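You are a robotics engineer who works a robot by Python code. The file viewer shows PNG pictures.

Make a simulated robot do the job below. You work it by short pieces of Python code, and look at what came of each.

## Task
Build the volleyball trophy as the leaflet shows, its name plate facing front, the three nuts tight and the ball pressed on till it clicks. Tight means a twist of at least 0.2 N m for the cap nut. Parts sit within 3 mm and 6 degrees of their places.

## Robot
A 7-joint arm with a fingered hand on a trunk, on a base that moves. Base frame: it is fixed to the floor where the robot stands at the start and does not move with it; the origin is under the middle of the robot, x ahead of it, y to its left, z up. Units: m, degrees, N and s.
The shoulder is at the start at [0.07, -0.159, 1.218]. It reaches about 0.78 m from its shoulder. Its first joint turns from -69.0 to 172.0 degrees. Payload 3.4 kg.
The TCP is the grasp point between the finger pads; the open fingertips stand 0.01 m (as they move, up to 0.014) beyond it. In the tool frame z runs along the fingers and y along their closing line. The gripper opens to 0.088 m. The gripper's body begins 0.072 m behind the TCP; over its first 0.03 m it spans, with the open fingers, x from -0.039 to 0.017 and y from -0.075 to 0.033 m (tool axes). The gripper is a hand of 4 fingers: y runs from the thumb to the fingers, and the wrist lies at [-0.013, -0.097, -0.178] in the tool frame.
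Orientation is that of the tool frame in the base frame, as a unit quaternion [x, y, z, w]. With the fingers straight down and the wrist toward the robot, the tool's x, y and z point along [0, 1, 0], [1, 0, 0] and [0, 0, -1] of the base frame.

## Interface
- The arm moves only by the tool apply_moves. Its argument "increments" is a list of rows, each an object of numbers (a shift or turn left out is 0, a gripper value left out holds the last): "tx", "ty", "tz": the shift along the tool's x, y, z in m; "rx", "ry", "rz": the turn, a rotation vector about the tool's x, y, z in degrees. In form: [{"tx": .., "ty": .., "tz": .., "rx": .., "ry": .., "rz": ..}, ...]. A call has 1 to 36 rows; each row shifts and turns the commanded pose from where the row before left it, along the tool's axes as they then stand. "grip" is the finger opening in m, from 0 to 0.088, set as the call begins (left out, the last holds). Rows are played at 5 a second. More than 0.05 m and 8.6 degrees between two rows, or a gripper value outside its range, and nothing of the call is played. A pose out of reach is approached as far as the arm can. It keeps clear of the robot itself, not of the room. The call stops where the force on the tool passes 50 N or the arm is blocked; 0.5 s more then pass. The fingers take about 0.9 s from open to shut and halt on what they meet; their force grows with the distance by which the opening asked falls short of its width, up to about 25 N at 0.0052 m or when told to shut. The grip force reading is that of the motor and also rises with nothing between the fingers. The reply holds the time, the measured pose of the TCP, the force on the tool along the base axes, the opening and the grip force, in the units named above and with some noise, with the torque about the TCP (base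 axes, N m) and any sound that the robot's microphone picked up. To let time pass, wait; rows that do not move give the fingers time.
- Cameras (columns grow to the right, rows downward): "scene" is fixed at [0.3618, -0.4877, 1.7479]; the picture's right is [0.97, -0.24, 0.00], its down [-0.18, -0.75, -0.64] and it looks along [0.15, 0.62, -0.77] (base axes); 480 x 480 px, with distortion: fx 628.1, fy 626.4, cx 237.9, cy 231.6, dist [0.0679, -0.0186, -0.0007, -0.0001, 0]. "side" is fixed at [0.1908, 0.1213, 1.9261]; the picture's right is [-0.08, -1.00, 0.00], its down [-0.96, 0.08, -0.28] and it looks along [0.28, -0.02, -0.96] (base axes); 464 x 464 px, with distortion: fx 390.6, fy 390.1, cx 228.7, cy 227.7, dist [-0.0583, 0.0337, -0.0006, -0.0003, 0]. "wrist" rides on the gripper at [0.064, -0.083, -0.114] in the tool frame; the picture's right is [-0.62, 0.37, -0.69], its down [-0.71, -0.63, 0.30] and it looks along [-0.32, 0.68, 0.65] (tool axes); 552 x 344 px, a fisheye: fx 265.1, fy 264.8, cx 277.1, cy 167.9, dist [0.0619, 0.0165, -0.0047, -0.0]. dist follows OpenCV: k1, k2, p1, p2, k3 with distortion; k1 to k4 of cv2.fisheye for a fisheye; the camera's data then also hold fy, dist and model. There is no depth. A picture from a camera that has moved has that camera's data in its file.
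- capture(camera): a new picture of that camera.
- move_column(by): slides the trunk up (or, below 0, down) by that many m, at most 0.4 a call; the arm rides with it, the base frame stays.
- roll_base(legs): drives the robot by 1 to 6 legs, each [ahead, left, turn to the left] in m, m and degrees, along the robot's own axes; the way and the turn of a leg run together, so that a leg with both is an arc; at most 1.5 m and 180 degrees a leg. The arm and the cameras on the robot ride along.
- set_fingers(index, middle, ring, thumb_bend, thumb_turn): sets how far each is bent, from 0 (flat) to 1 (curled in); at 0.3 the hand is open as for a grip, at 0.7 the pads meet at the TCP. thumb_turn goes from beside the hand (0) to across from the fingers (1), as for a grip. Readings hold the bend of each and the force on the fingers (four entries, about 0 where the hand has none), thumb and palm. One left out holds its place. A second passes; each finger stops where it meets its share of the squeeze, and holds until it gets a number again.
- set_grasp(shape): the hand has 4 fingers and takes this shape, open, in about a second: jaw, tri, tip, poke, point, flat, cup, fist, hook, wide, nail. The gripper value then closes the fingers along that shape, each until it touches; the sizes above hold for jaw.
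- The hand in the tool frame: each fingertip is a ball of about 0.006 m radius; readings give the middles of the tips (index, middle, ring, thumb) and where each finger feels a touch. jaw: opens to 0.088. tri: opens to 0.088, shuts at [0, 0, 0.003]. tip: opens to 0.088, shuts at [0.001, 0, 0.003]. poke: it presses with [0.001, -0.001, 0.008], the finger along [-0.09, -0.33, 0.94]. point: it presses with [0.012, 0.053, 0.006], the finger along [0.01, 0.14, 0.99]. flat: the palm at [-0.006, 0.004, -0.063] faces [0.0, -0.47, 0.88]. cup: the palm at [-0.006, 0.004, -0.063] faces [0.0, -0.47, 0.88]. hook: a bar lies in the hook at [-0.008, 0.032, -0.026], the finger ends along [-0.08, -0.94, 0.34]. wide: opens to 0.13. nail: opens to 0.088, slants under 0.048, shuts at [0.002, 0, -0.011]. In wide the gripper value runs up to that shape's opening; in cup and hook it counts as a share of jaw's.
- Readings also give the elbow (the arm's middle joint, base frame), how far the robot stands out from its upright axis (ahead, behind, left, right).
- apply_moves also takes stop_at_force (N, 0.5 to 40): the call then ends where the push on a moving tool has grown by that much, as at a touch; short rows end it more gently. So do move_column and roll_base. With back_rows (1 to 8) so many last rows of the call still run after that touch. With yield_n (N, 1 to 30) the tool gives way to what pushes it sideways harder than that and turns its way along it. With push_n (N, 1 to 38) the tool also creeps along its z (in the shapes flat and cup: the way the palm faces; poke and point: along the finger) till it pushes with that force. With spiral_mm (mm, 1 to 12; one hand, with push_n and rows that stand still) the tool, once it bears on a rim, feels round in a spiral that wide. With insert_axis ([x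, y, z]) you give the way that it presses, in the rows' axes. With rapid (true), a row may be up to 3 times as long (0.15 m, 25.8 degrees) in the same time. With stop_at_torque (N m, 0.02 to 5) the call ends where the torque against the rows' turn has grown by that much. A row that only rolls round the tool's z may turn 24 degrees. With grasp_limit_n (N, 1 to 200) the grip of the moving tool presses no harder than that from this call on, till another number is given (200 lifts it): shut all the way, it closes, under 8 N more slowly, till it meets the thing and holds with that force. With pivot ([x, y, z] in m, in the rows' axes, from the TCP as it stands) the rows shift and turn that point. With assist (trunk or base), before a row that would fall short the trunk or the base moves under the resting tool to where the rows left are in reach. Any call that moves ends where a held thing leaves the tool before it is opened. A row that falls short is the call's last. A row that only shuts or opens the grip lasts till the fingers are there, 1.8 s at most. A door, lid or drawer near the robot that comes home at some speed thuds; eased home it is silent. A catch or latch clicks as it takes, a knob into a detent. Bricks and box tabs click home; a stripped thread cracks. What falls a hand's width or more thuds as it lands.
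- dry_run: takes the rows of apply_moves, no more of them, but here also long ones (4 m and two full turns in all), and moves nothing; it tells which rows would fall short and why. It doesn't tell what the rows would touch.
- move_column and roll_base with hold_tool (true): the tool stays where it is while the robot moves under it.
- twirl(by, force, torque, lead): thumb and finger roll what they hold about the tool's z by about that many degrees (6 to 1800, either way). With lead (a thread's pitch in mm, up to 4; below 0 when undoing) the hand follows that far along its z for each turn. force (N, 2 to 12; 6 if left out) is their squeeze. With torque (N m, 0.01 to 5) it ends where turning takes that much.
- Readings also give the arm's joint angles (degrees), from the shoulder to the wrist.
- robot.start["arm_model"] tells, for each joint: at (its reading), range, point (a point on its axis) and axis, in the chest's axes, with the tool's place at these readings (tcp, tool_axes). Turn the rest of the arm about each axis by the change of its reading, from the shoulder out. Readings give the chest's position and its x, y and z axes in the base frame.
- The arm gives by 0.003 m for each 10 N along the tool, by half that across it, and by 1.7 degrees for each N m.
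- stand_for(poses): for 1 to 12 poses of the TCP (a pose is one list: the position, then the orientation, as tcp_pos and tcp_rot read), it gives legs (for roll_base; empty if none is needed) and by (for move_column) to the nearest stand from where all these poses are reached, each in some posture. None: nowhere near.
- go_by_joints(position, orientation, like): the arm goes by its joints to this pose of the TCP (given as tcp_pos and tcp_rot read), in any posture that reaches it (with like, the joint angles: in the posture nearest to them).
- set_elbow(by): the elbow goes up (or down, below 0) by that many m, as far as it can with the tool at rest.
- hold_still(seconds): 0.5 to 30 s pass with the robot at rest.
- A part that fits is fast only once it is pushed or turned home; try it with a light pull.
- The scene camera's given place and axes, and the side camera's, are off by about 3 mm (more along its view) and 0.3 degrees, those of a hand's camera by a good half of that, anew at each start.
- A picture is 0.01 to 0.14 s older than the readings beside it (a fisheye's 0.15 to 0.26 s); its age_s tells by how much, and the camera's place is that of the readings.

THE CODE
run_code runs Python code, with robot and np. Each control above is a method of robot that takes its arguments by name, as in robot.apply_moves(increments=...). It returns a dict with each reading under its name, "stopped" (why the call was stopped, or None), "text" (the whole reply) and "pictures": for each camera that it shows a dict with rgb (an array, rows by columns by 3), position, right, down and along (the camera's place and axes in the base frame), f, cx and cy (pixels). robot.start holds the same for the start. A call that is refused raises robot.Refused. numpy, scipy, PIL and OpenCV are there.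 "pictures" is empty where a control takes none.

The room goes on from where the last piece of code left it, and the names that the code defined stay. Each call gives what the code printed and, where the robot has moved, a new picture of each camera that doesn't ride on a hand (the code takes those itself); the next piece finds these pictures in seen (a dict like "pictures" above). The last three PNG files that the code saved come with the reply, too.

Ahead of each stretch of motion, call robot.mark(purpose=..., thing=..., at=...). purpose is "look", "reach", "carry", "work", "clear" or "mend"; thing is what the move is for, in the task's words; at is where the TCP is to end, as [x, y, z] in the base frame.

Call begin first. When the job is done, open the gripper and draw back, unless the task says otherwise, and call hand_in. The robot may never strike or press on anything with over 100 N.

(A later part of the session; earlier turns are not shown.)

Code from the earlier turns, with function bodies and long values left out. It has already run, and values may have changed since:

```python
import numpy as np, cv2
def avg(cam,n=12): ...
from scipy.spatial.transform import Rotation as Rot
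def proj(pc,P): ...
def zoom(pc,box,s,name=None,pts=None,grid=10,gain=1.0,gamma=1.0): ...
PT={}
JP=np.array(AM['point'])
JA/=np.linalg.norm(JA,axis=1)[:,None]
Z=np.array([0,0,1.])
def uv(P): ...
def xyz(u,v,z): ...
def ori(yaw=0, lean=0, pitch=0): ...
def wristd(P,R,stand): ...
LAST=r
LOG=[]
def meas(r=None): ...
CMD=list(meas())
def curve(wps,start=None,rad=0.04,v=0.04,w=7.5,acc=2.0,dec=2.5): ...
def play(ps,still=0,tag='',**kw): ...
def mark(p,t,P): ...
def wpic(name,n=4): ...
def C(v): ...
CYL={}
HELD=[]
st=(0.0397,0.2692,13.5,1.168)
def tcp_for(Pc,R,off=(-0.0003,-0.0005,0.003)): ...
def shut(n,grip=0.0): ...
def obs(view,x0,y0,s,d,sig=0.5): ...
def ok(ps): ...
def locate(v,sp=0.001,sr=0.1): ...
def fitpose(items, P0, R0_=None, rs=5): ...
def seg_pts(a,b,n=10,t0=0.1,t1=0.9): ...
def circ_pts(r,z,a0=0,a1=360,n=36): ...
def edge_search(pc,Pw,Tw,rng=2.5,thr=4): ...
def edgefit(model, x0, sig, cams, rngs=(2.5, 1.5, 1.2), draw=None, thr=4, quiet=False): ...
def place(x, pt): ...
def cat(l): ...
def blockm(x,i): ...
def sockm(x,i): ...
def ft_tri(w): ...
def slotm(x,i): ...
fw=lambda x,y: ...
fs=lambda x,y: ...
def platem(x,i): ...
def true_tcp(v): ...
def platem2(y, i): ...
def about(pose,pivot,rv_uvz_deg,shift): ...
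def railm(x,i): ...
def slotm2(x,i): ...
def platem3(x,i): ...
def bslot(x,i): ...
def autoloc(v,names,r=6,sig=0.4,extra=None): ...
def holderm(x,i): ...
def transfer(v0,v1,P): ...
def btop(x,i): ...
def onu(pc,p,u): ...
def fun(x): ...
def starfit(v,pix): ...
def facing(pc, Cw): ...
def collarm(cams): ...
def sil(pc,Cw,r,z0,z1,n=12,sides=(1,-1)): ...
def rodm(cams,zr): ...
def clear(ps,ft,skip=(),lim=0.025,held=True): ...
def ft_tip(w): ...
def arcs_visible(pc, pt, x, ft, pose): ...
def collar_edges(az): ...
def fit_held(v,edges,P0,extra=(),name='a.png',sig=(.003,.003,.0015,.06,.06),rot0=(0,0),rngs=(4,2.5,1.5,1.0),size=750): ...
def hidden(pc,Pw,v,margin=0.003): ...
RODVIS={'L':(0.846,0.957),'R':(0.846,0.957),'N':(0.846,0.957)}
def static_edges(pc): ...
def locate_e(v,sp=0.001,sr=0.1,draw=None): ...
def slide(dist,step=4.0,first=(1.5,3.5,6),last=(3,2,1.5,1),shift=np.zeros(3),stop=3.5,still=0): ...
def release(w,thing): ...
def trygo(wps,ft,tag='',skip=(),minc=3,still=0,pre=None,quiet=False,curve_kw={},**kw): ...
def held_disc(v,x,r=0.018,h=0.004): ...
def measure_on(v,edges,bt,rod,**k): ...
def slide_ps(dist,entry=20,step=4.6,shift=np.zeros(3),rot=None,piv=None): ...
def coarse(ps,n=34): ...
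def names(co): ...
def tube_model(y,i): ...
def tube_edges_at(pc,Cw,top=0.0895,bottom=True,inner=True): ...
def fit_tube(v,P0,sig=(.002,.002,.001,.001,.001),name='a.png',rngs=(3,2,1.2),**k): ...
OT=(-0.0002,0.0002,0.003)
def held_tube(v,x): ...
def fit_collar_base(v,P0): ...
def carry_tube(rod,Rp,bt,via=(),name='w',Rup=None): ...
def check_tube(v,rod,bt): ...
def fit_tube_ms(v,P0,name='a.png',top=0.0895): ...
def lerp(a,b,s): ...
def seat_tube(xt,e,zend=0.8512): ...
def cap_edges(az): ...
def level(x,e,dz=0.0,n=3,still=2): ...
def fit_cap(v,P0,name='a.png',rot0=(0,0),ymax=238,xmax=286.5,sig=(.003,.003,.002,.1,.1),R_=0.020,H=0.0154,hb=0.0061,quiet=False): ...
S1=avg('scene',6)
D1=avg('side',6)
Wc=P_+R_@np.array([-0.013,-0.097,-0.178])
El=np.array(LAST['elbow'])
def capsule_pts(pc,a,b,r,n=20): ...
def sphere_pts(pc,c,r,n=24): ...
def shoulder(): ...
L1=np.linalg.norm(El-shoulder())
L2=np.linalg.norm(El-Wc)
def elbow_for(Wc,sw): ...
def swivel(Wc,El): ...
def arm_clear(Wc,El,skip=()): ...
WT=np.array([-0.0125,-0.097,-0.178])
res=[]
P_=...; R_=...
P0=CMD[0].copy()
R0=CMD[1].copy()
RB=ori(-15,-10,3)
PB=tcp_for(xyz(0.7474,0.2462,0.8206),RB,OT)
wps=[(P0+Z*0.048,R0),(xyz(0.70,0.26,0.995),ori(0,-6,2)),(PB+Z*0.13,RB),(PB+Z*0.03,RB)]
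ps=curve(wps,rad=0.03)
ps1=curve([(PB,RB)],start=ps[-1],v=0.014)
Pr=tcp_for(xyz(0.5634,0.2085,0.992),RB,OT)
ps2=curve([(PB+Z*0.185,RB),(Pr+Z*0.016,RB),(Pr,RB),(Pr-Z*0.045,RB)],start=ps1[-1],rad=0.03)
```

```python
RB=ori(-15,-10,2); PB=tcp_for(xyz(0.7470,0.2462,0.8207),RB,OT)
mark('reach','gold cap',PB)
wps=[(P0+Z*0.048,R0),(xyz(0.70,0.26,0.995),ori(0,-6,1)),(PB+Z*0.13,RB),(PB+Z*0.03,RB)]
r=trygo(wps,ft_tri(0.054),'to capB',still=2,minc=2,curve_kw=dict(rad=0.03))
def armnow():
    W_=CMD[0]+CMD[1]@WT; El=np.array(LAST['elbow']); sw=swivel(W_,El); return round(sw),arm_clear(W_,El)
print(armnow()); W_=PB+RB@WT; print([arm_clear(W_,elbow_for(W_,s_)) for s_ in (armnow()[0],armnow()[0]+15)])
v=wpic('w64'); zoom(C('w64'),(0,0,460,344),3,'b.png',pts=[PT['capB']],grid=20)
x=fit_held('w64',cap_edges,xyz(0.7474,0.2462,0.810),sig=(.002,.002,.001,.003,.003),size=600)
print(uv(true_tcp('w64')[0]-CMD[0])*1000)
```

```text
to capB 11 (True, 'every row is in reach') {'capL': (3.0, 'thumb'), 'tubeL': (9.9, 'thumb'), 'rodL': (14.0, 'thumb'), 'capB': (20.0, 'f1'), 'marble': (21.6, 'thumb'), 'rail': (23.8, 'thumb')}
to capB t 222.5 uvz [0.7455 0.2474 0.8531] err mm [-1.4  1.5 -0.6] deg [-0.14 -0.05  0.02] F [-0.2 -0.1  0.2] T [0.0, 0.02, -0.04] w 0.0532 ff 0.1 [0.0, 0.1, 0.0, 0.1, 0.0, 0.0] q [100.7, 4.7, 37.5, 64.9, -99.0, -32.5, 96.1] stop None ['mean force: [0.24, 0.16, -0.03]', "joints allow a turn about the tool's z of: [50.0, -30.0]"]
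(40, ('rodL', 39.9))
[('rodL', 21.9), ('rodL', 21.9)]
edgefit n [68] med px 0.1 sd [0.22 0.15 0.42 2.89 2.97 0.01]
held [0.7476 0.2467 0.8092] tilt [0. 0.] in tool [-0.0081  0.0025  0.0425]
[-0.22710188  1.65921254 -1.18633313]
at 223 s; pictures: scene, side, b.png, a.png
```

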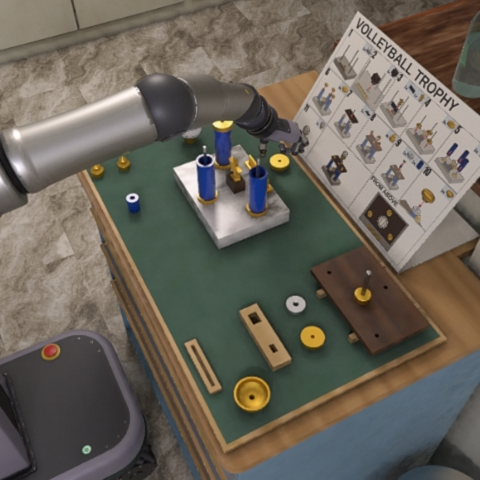

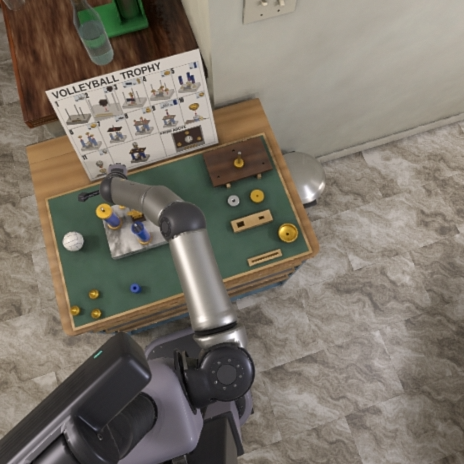

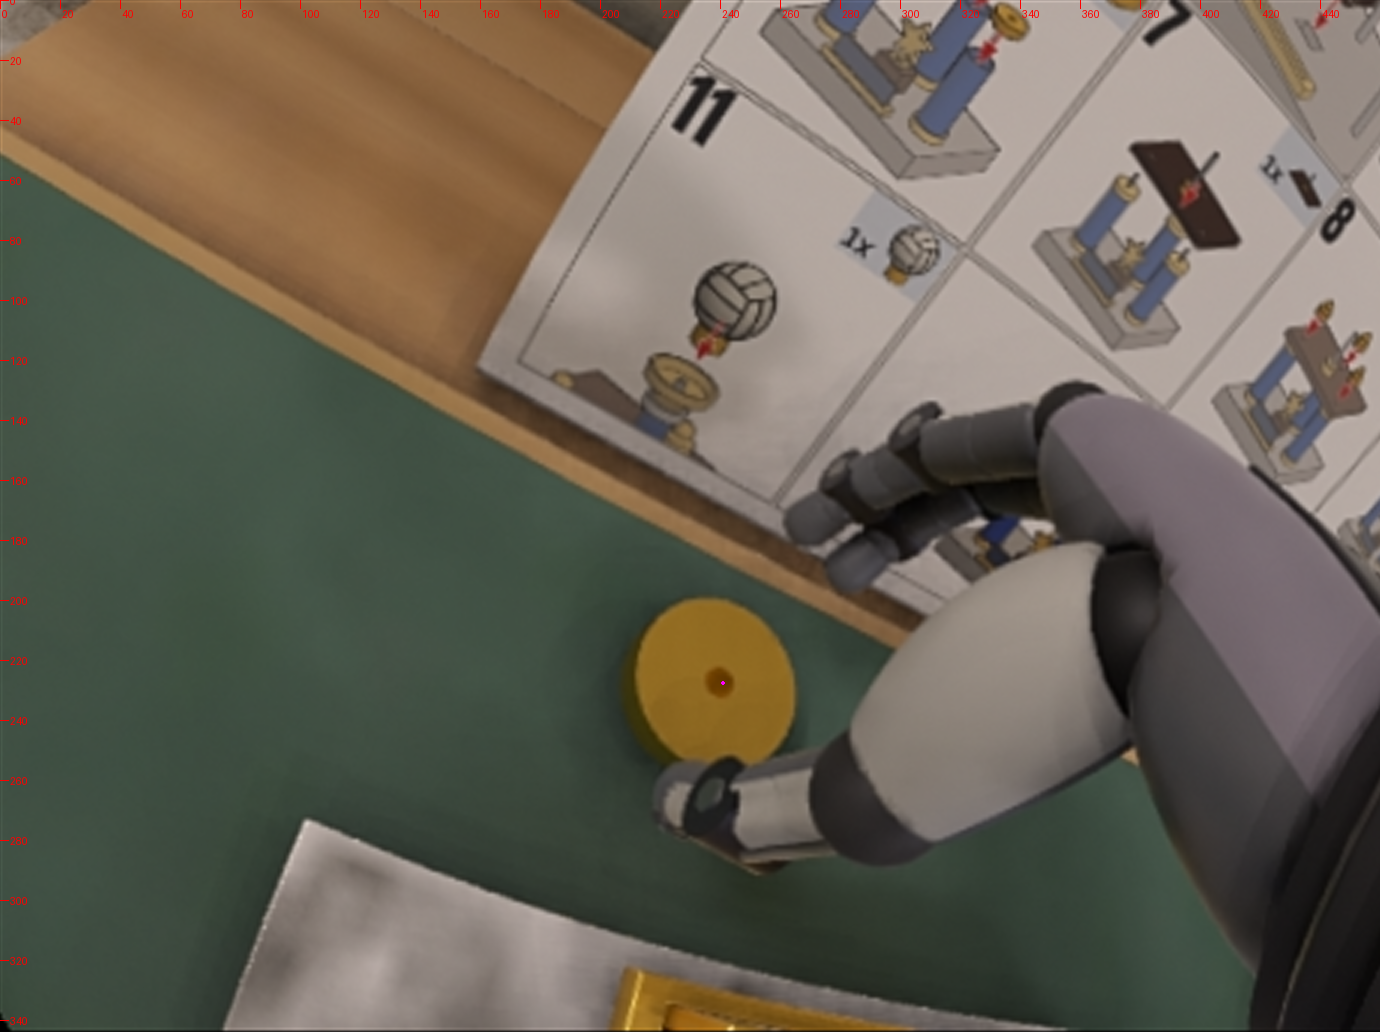

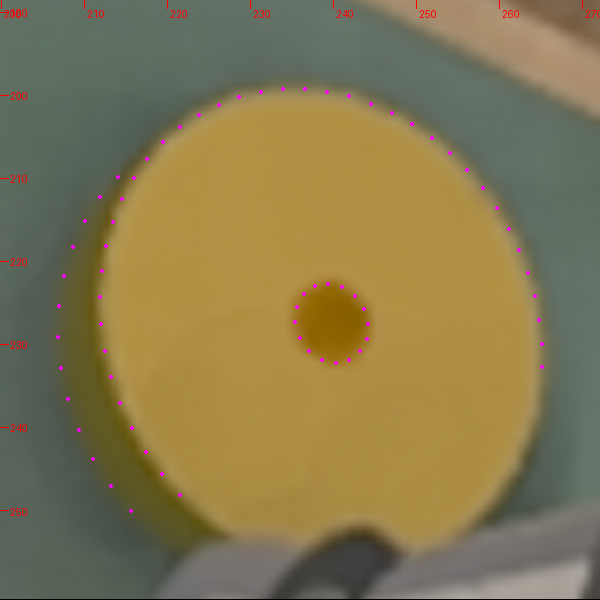

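```python
PB=tcp_for(xyz(0.7475,0.2453,0.8208),RB,OT)
r=trygo([(PB,RB)],ft_tri(0.050),'down',still=1,skip=('capB',),minc=0.5,curve_kw=dict(v=0.012),grip=0.050)
r=shut(6); print(armnow())
v=wpic('w65'); x=fit_cap('w65',xyz(0.746,0.2462,0.810))
bt=held_disc('w65',x,h=0.01); CYL.pop('capB')
Pg=CMD[0].copy(); Pr=xyz(0.5634,0.2085,0.981)-RB@bt
wps=[(Pg+Z*0.19,RB),(Pr+Z*0.018,RB),(Pr,RB)]
ps=curve(wps,rad=0.05); print(len(ps),ok(ps+[(Pr-Z*0.045,RB)]),clear(ps,ft_tri(0.033)))
```

```text
down 5 (True, 'every row is in reach') {'rimF': (1.6, 'f0'), 'capL': (13.6, 'cam'), 'rodL': (16.8, 'wrist'), 'marble': (19.0, 'thumb'), 'tubeL': (19.8, 'cam'), 'rail': (20.4, 'thumb'), 'leaflet': (23.2, 'f0'), 'plate': (24.4, 'thumb')}
down t 224.0 uvz [0.7471 0.2454 0.8236] err mm [-0.2  0.4 -0.2] deg [-0.2   0.06 -0.05] F [-0.1 -1.5  0.5] T [0.0, -0.02, 0.01] w 0.049 ff 0.0 [0.1, 0.2, 0.0, 0.0, 0.0, 0.0] q [93.9, 4.1, 38.7, 59.5, -103.3, -31.5, 97.1] stop None ["joints allow a turn about the tool's z of: [40.0, -20.0]"]
shut t 225.6 uvz [0.7471 0.2454 0.8235] err mm [-0.2  0.4 -0.3] deg [-0.2   0.06 -0.05] F [-0.1 -0.3 -0.5] T [0.0, 0.01, 0.0] w 0.0325 ff 5.5 [3.0, 3.1, 0.1, 0.0, 6.2, 0.0] q [93.9, 4.1, 38.7, 59.5, -103.3, -31.5, 97.1] stop None ['mean force: [-0.26, 0.04, -0.06]', 'touch: [[0.0071, 0.0175, 0.0031], [-0.0063, 0.0178, 0.0027], -, [0.0001, -0.0203, 0.002]]', "joints allow a turn about the tool's z of: [40.0, -20.0]"]
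[[0.0085, 0.0209, 0.0034], [-0.0068, 0.0214, 0.0027], [-0.0215, -0.0053, -0.0502], [-0.0005, -0.0243, 0.0032]]
(40, ('rodL', 22.9))
edgefit n [113] med px 0.11 sd [0.33 0.21 0.45 7.13 7.01 0.01]
w65 cap [0.7462 0.2455 0.81  ] tilt [-1.2  1.2] in tool [-0.0016 -0.0002  0.0115] axis [11.3 -1. ]
12 (True, 'every row is in reach') {'rimF': (14.2, 'f0'), 'capL': (16.6, 'cam'), 'rodN': (17.9, 'held'), 'rodL': (21.3, 'wrist'), 'tubeL': (24.7, 'cam')}
at 226 s; pictures: scene, side, a.png
```

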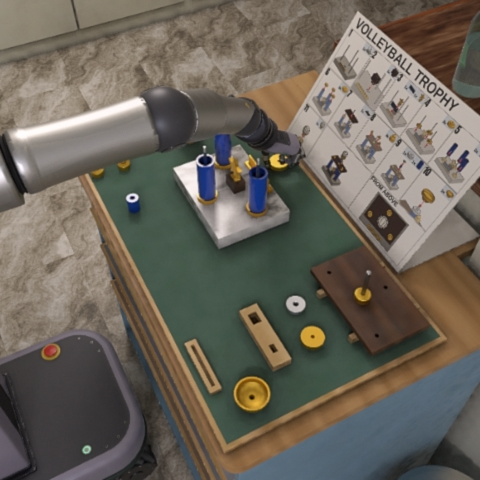

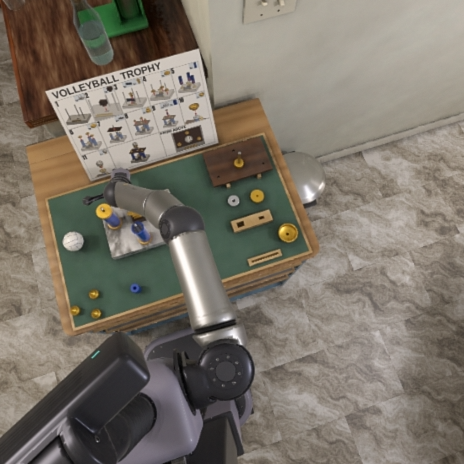

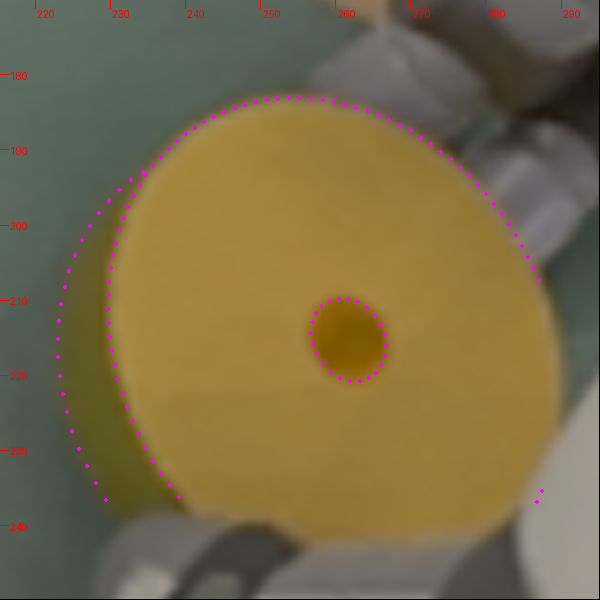

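```python
def measure_cap(v,rod,bt,rot0=(0,0)):
    wpic(v); locate_e(v,draw='b.png'); Pt,Rt_=true_tcp(v); x=fit_cap(v,Pt+Rt_@bt,xmax=290,ymax=230,rot0=rot0); e=x[:2]-uv(PT[rod])[:2]; print('offset mm',np.round(e*1000,2)); return x,e
mark('carry','gold cap',Pr-Z*0.045)
r=trygo(wps,ft_tri(0.033),'carry capB',still=3,curve_kw=dict(rad=0.05))
x,e=measure_cap('w66','rodN',bt)
```

```text
carry capB 12 (True, 'every row is in reach') {'rimF': (14.2, 'f0'), 'capL': (16.6, 'cam'), 'rodN': (17.9, 'held'), 'rodL': (21.3, 'wrist'), 'tubeL': (24.7, 'cam')}
carry capB t 228.8 uvz [0.5626 0.2073 0.9929] err mm [-1.2 -0.6  0.3] deg [-0.08 -0.15  0.01] F [-0.1 -0.1 -0.6] T [-0.03, -0.02, -0.02] w 0.032 ff 6.1 [2.8, 3.2, 0.0, 0.1, 5.8, 0.1] q [138.1, 28.2, 39.5, 126.6, -111.0, -49.2, 119.6] stop None ['mean force: [-0.08, -0.02, -0.37]', 'touch: [[0.0067, 0.0169, 0.0025], [-0.007, 0.0177, 0.003], -, [-0.0003, -0.0193, 0.0028]]', "joints allow a turn about the tool's z of: [160.0, -210.0]"]
locate_e w66 68 med 0.11 [-0.2 -0.   0.1] [-0.02  0.08 -0.  ] tcp-cmd [-1.1 -0.2 -0.3]
edgefit n [105] med px 0.18 sd [0.31 0.22 0.41 6.27 8.1  0.01]
w66 cap [0.5613 0.2088 0.9807] tilt [-0.6  0.3] in tool [-0.0013 -0.0012  0.0116] axis [10.5 -1.6]
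offset mm [-2.06  0.33]
at 229 s; pictures: scene, side, b.png, a.png
```

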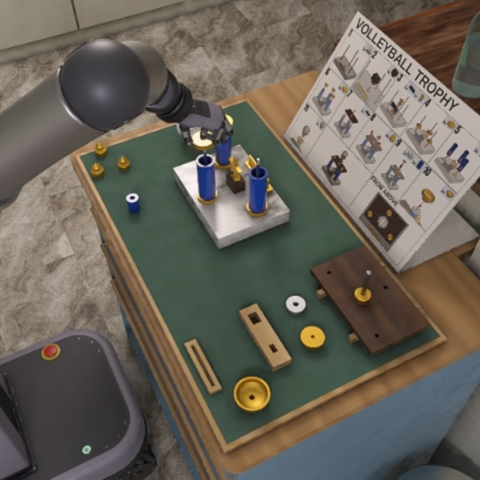

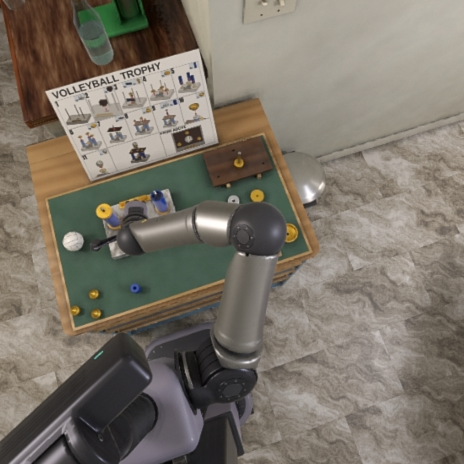

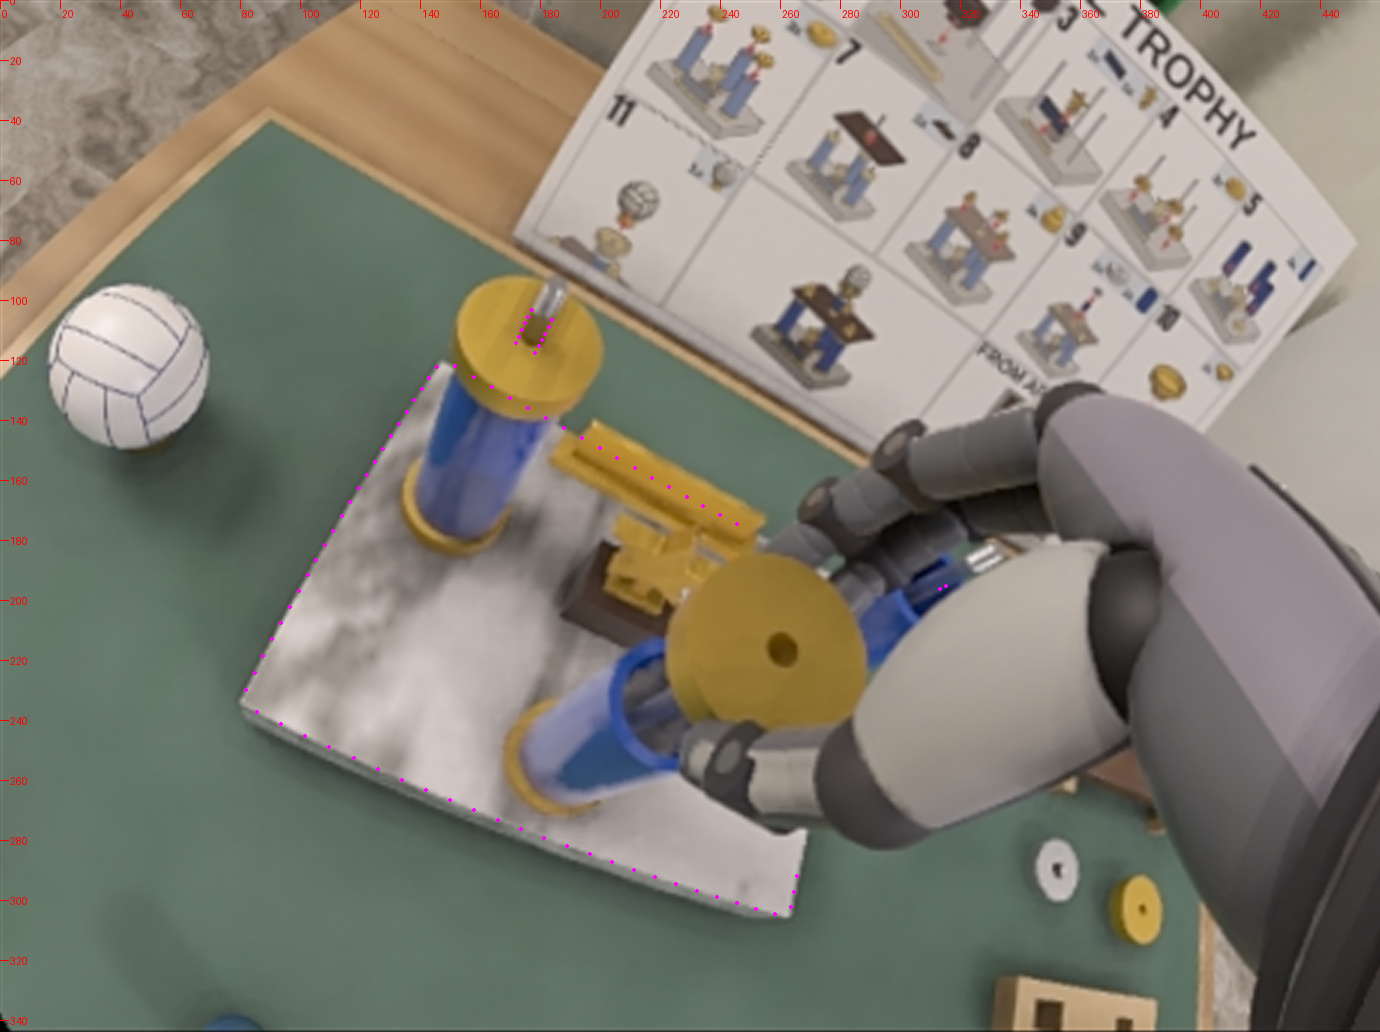

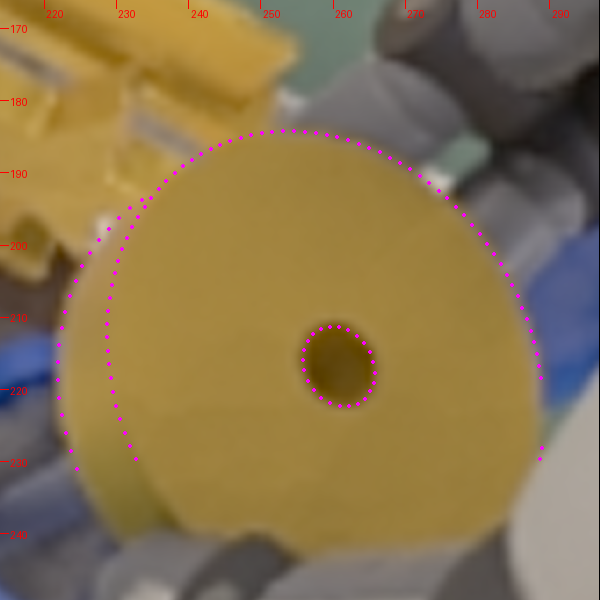

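```python
bt=held_disc('w66',x,h=0.01)
r=play([(CMD[0]+xyz(0.0017,-0.0003,-0.0015),CMD[1]),(CMD[0]+xyz(0.0017,-0.0003,-0.003),CMD[1])],still=2,tag='trim')
x,e=measure_cap('w67','rodN',bt)
```

```text
trim t 229.7 uvz [0.5646 0.2064 0.989 ] err mm [-1.  -1.2 -0.6] deg [-0.14 -0.05  0.02] F [-0.1  0.1 -0.5] T [0.0, 0.01, 0.01] w 0.0328 ff 6.2 [3.3, 3.1, 0.1, 0.0, 6.4, 0.0] q [137.4, 28.0, 39.3, 126.1, -111.6, -49.0, 119.8] stop None ['mean force: [0.22, 0.09, -0.24]', 'touch: [[0.0069, 0.0171, 0.0031], [-0.0066, 0.0179, 0.0024], -, [0.0002, -0.0186, 0.0022]]', "joints allow a turn about the tool's z of: [160.0, -210.0]"]
locate_e w67 68 med 0.12 [-0.5 -0.1  0.4] [-0.01  0.07 -0.04] tcp-cmd [-0.5 -0.9 -0.7]
edgefit n [104] med px 0.19 sd [0.34 0.27 0.47 7.05 8.34 0.01]
w67 cap [0.5639 0.2078 0.977 ] tilt [-0.1 -0.1] in tool [-0.0013 -0.001   0.0119] axis [ 9.9 -1.9]
offset mm [ 0.53 -0.69]
at 230 s; pictures: scene, side, b.png, a.png
```

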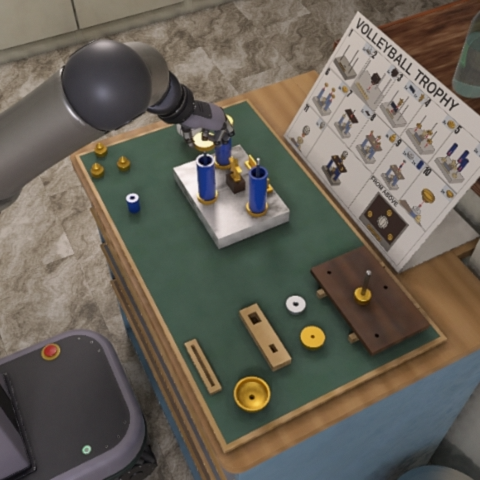

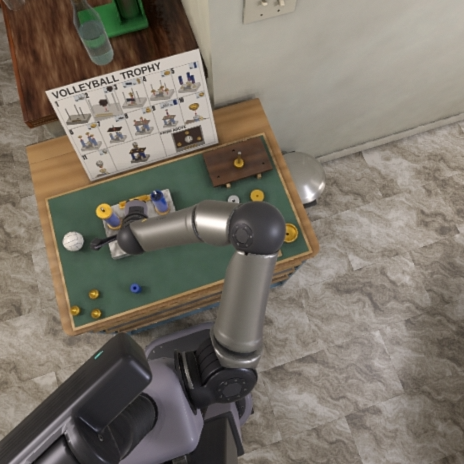

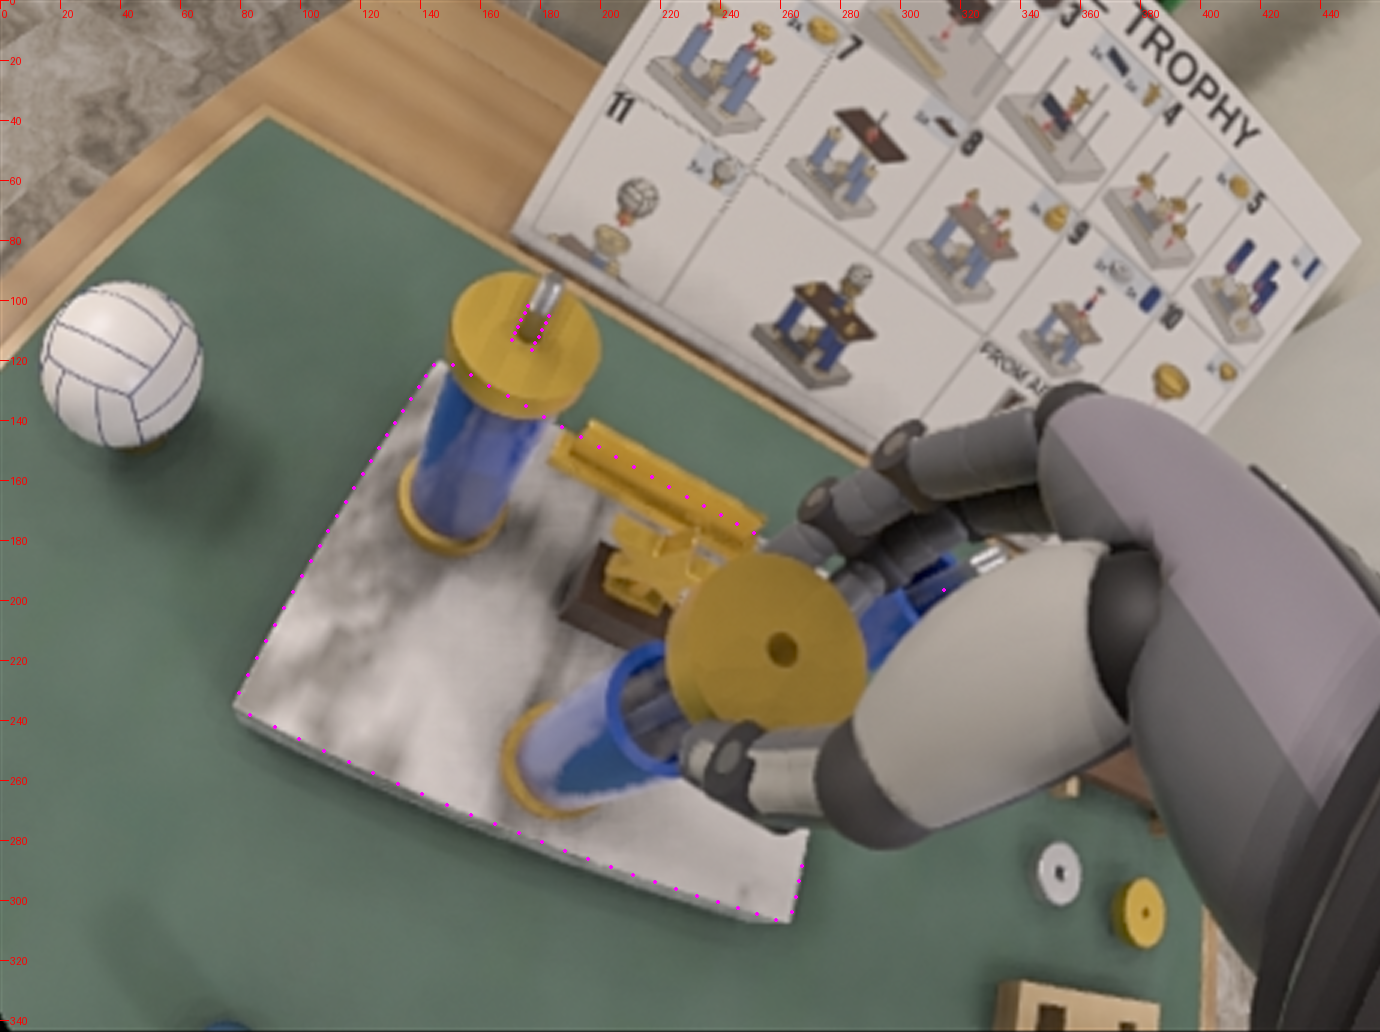

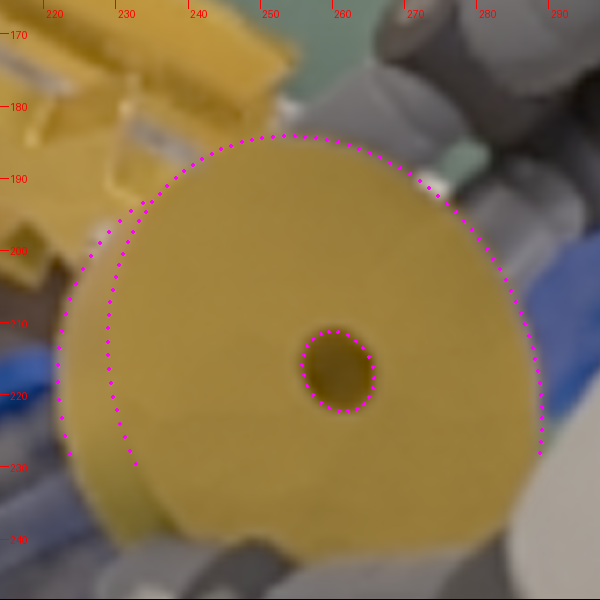

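```python
def slide_cap(x,sh,zend=0.9358,stop=4.5):
    d=(x[2]-zend)*1000
    zs=np.r_[0.7,2,np.arange(4,d-8,2.6),d-np.array([7,5,3.3,2,1,0])]
    ps=[(CMD[0]+sh-Z*z/1000,CMD[1]) for z in zs]; g=ok(ps); print(g)
    if not g[0]: raise RuntimeError('not played')
    return play(ps,tag='slide cap',stop_at_force=stop)
r=slide_cap(x,xyz(-0.0005,0.0003,0))
x,e=measure_cap('w68','rodN',bt)
```

```text
(True, 'every row is in reach')
slide cap t 233.9 uvz [0.5653 0.2075 0.9472] err mm [ 0.3 -0.5 -1.2] deg [-0.09 -0.14 -0.07] F [ 0.1 -0.2  1. ] T [0.05, -0.01, 0.03] w 0.0334 ff 6.3 [3.2, 2.9, 0.0, 0.0, 6.0, 0.0] q [130.7, 26.2, 37.8, 125.5, -121.2, -49.1, 127.4] stop None ['touch: [[0.0068, 0.017, 0.0036], [-0.0069, 0.0181, 0.0032], -, [0.0, -0.0197, 0.0021]]', "joints allow a turn about the tool's z of: [160.0, -210.0]"]
locate_e w68 71 med 0.11 [ 1.3  0.2 -0.6] [ 0.03  0.23 -0.01] tcp-cmd [-1.  -0.8  0.7]
edgefit n [96] med px 0.16 sd [0.33 0.23 0.45 6.87 8.46 0.01]
w68 cap [0.5624 0.2083 0.9381] tilt [0.6 0.6] in tool [-0.0012 -0.0015  0.0111] axis [ 9.4 -0.9]
offset mm [-0.98 -0.16]
at 234 s; pictures: scene, side, b.png, a.png
```

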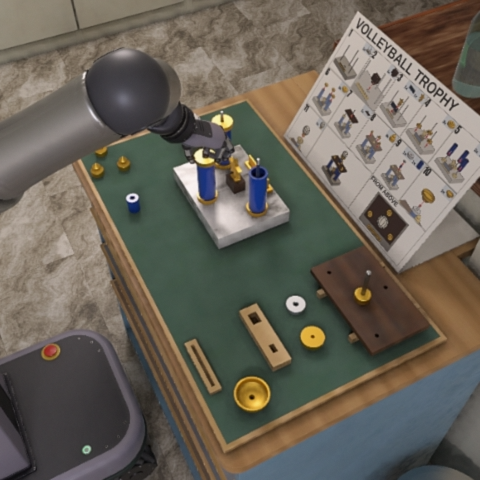

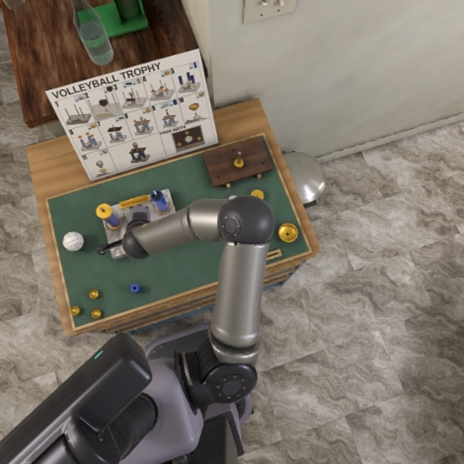

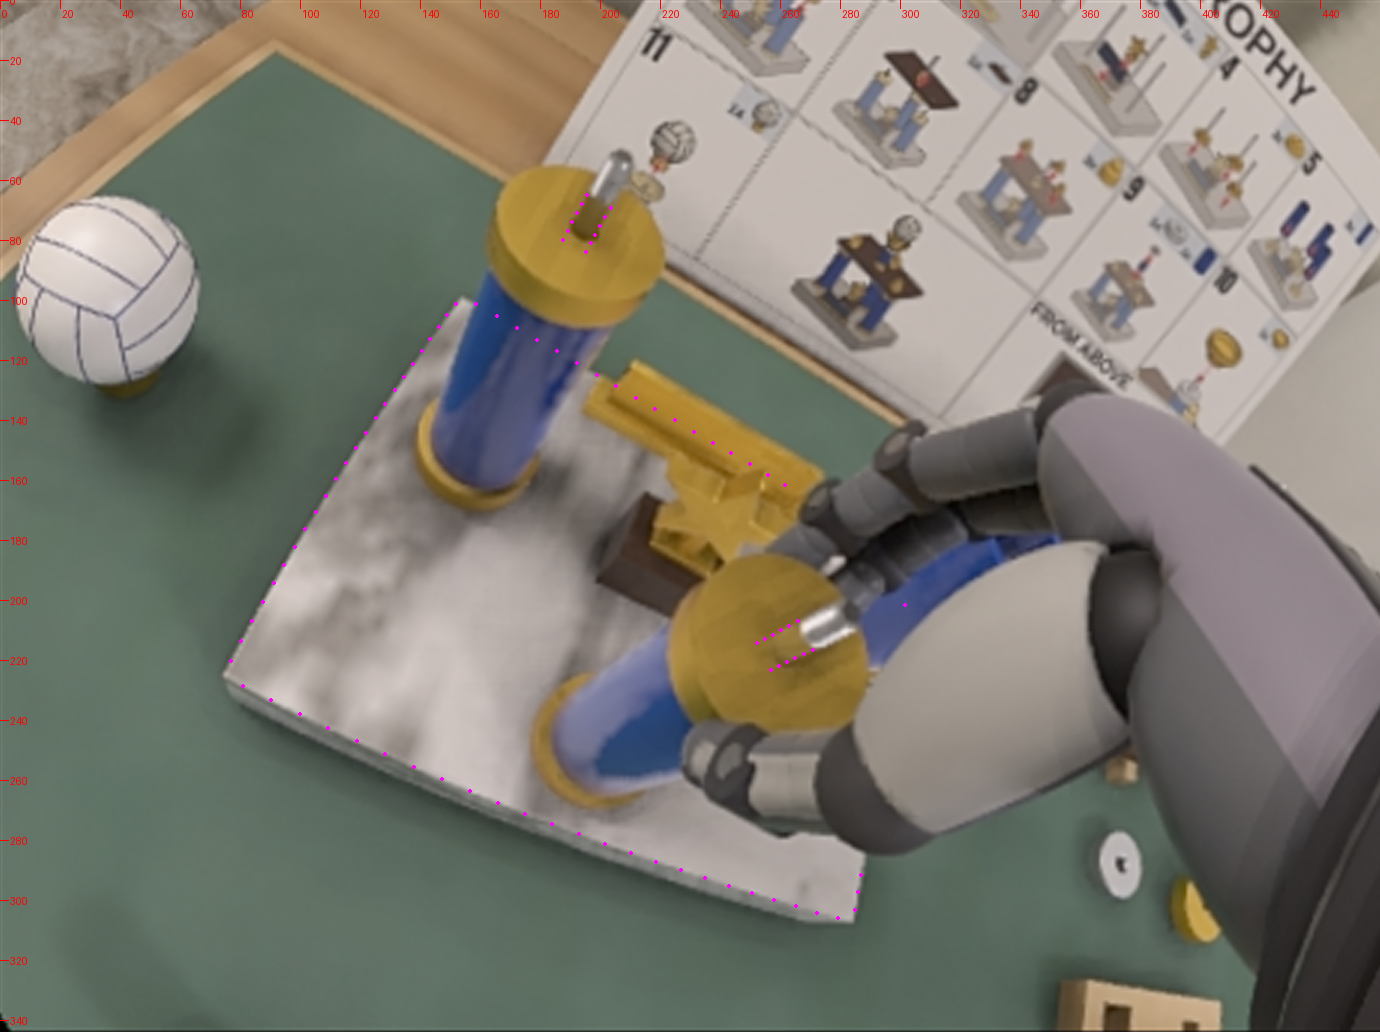

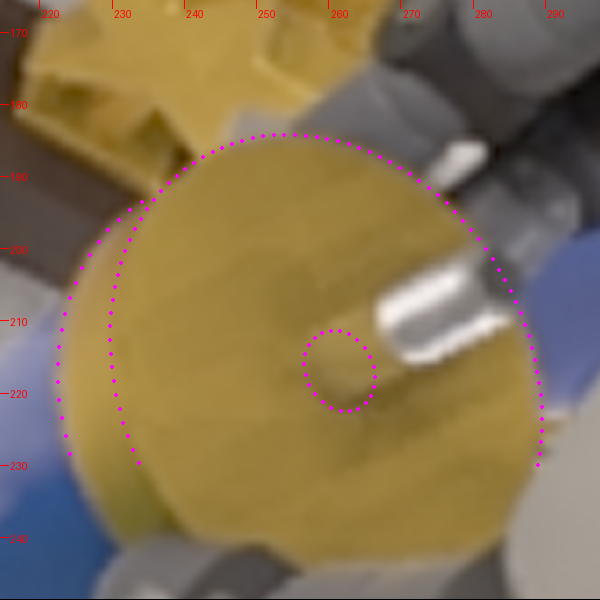

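```python
r=release(0.053,'gold cap'); HELD.clear()
CYL['capN']=(PT['rodN'],0.020,0.942,0.9525); RODVIS['L']=(0.955,0.962); RODVIS['N']=(0.955,0.962)
P0=CMD[0].copy(); R0=CMD[1].copy()
for yaw,lean in ((-15,-8),(-30,-8),(-45,-8),(0,-8),(-15,0),(-30,0)):
    R3=ori(yaw,lean,0); P3=tcp_for(xyz(0.5886,-0.1434,0.8208),R3,OT)
    wps=[(P0+Z*0.05,R0),(xyz(0.565,0.10,0.995),ori(-15+(yaw+15)*0.3,-9,1)),(P3+Z*0.09,R3),(P3+Z*0.028,R3)]
    ps=curve(wps,rad=0.03); Rr=ori(-15,lean,0)
    Pr=tcp_for(xyz(0.6337,0.137,0.992),Rr,OT)
    ps2=curve([(P3,R3),(P3+Z*0.09,R3),(xyz(0.615,0.05,1.01),Rr),(Pr+Z*0.016,Rr),(Pr,Rr),(Pr-Z*0.045,Rr)],start=ps[-1],rad=0.03)
    print(yaw,lean,len(ps),ok(ps),clear(ps,ft_tri(0.053)),ok(coarse(ps+ps2,35)),clear([(P3,R3)],ft_tri(0.053)))
```

```text
open t 235.2 uvz [0.5653 0.2074 0.9469] err mm [ 0.3 -0.6 -1.5] deg [-0.14 -0.05  0.02] F [-0.1  0.2  0.4] T [0.01, -0.01, 0.02] w 0.0518 ff 0.0 [0.1, 0.0, 0.0, 0.0, 0.0, 0.0] q [130.7, 26.2, 37.7, 125.5, -121.2, -49.1, 127.5] stop None ['mean force: [0.15, 0.07, 0.43]', "joints allow a turn about the tool's z of: [160.0, -210.0]"]
-15 -8 14 (True, 'every row is in reach') {'capN': (5.7, 'thumb'), 'tubeN': (13.9, 'thumb'), 'capC': (19.6, 'f1'), 'rodN': (21.2, 'f2'), 'holder': (22.8, 'thumb')} (True, 'every row is in reach') {'capC': (6.7, 'thumb'), 'holder': (11.0, 'thumb'), 'deck': (19.9, 'f0')}
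-30 -8 14 (True, 'every row is in reach') {'capN': (5.6, 'thumb'), 'tubeN': (13.9, 'thumb'), 'capC': (19.6, 'f1'), 'rodN': (21.2, 'f2')} (True, 'every row is in reach') {'capC': (6.7, 'thumb'), 'holder': (14.2, 'thumb'), 'deck': (22.7, 'f0')}
-45 -8 14 (True, 'every row is in reach') {'capN': (5.6, 'thumb'), 'tubeN': (13.9, 'thumb'), 'capC': (19.7, 'f1'), 'rodN': (21.2, 'f2')} (True, 'every row is in reach') {'capC': (6.6, 'thumb'), 'holder': (19.4, 'thumb')}
0 -8 14 (True, 'every row is in reach') {'capN': (5.7, 'thumb'), 'tubeN': (13.9, 'thumb'), 'capC': (19.6, 'f1'), 'rodN': (21.2, 'f2'), 'holder': (22.1, 'thumb')} (True, 'every row is in reach') {'capC': (6.7, 'thumb'), 'holder': (10.1, 'thumb'), 'deck': (19.3, 'f1')}
-15 0 14 (True, 'every row is in reach') {'capN': (5.6, 'thumb'), 'tubeN': (13.9, 'thumb'), 'capC': (20.0, 'f0'), 'rodN': (21.2, 'f2'), 'holder': (22.8, 'thumb')} (True, 'every row is in reach') {'capC': (6.7, 'thumb'), 'holder': (11.3, 'thumb'), 'deck': (19.0, 'f0')}
-30 0 14 (True, 'every row is in reach') {'capN': (5.6, 'thumb'), 'tubeN': (13.9, 'thumb'), 'capC': (20.1, 'f0'), 'rodN': (21.2, 'f2')} (True, 'every row is in reach') {'capC': (6.7, 'thumb'), 'holder': (14.8, 'thumb'), 'deck': (21.2, 'f0')}
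at 235 s; pictures: scene, side
```

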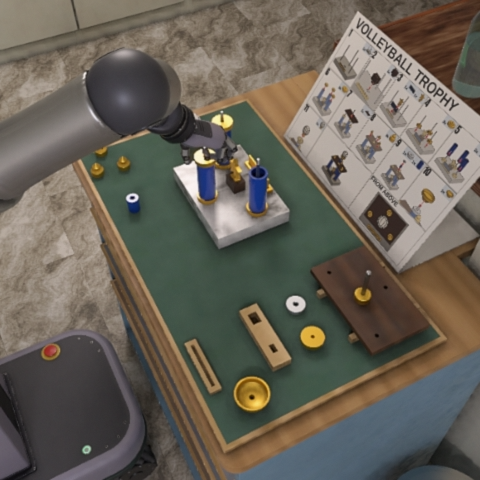

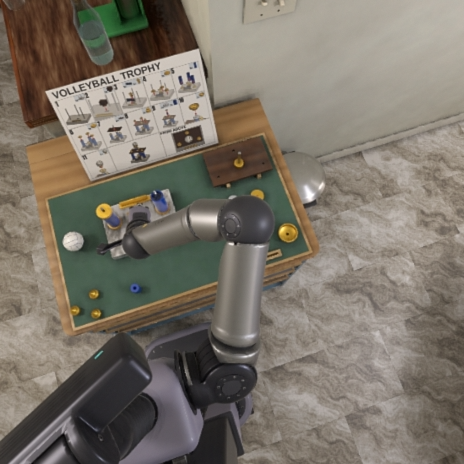

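```python
R3=ori(-15,-8,0); P3=tcp_for(xyz(0.5886,-0.1434,0.8208),R3,OT)
mark('reach','gold cap',P3)
wps=[(P0+Z*0.05,R0),(xyz(0.565,0.10,0.995),ori(-15,-9,1)),(P3+Z*0.09,R3),(P3+Z*0.028,R3)]
r=trygo(wps,ft_tri(0.053),'to capC',still=3,curve_kw=dict(rad=0.03))
v=wpic('w69',8); zoom(C('w69'),(0,0,460,344),3,'b.png',pts=[PT[n] for n in ('capC','washer','h1','h2','h3','stud')],grid=20,gamma=0.75)
x=fit_held('w69',cap_edges,xyz(0.5886,-0.1434,0.810),sig=(.002,.002,.001,.003,.003),size=600)
dtc=uv(true_tcp('w69')[0]-CMD[0]); print(dtc*1000, x[:3]-dtc)
```

```text
to capC 14 (True, 'every row is in reach') {'capN': (5.7, 'thumb'), 'tubeN': (13.9, 'thumb'), 'capC': (19.6, 'f1'), 'rodN': (21.2, 'f2'), 'holder': (22.8, 'thumb')}
to capC t 239.4 uvz [ 0.5895 -0.1441  0.851 ] err mm [ 1.1 -0.5 -0.8] deg [ 0.08  0.18 -0.11] F [-0.4 -0.2  0.1] T [-0.01, -0.04, -0.03] w 0.0518 ff 0.1 [0.1, 0.0, 0.1, 0.1, 0.1, 0.0] q [134.9, 68.9, 4.8, 96.7, -117.3, -14.3, 66.0] stop None ['mean force: [0.04, 0.07, 0.26]', "joints allow a turn about the tool's z of: [160.0, -100.0]"]
edgefit n [72] med px 0.1 sd [0.21 0.15 0.37 3.12 4.3  0.01]
held [ 0.5884 -0.1434  0.811 ] tilt [0.  0.1] in tool [-0.0054  0.0003  0.0394]
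[-0.17464878 -0.02375801 -1.04372418] [ 0.58857831 -0.14338677  0.81200656]
at 239 s; pictures: scene, side, b.png, a.png
```

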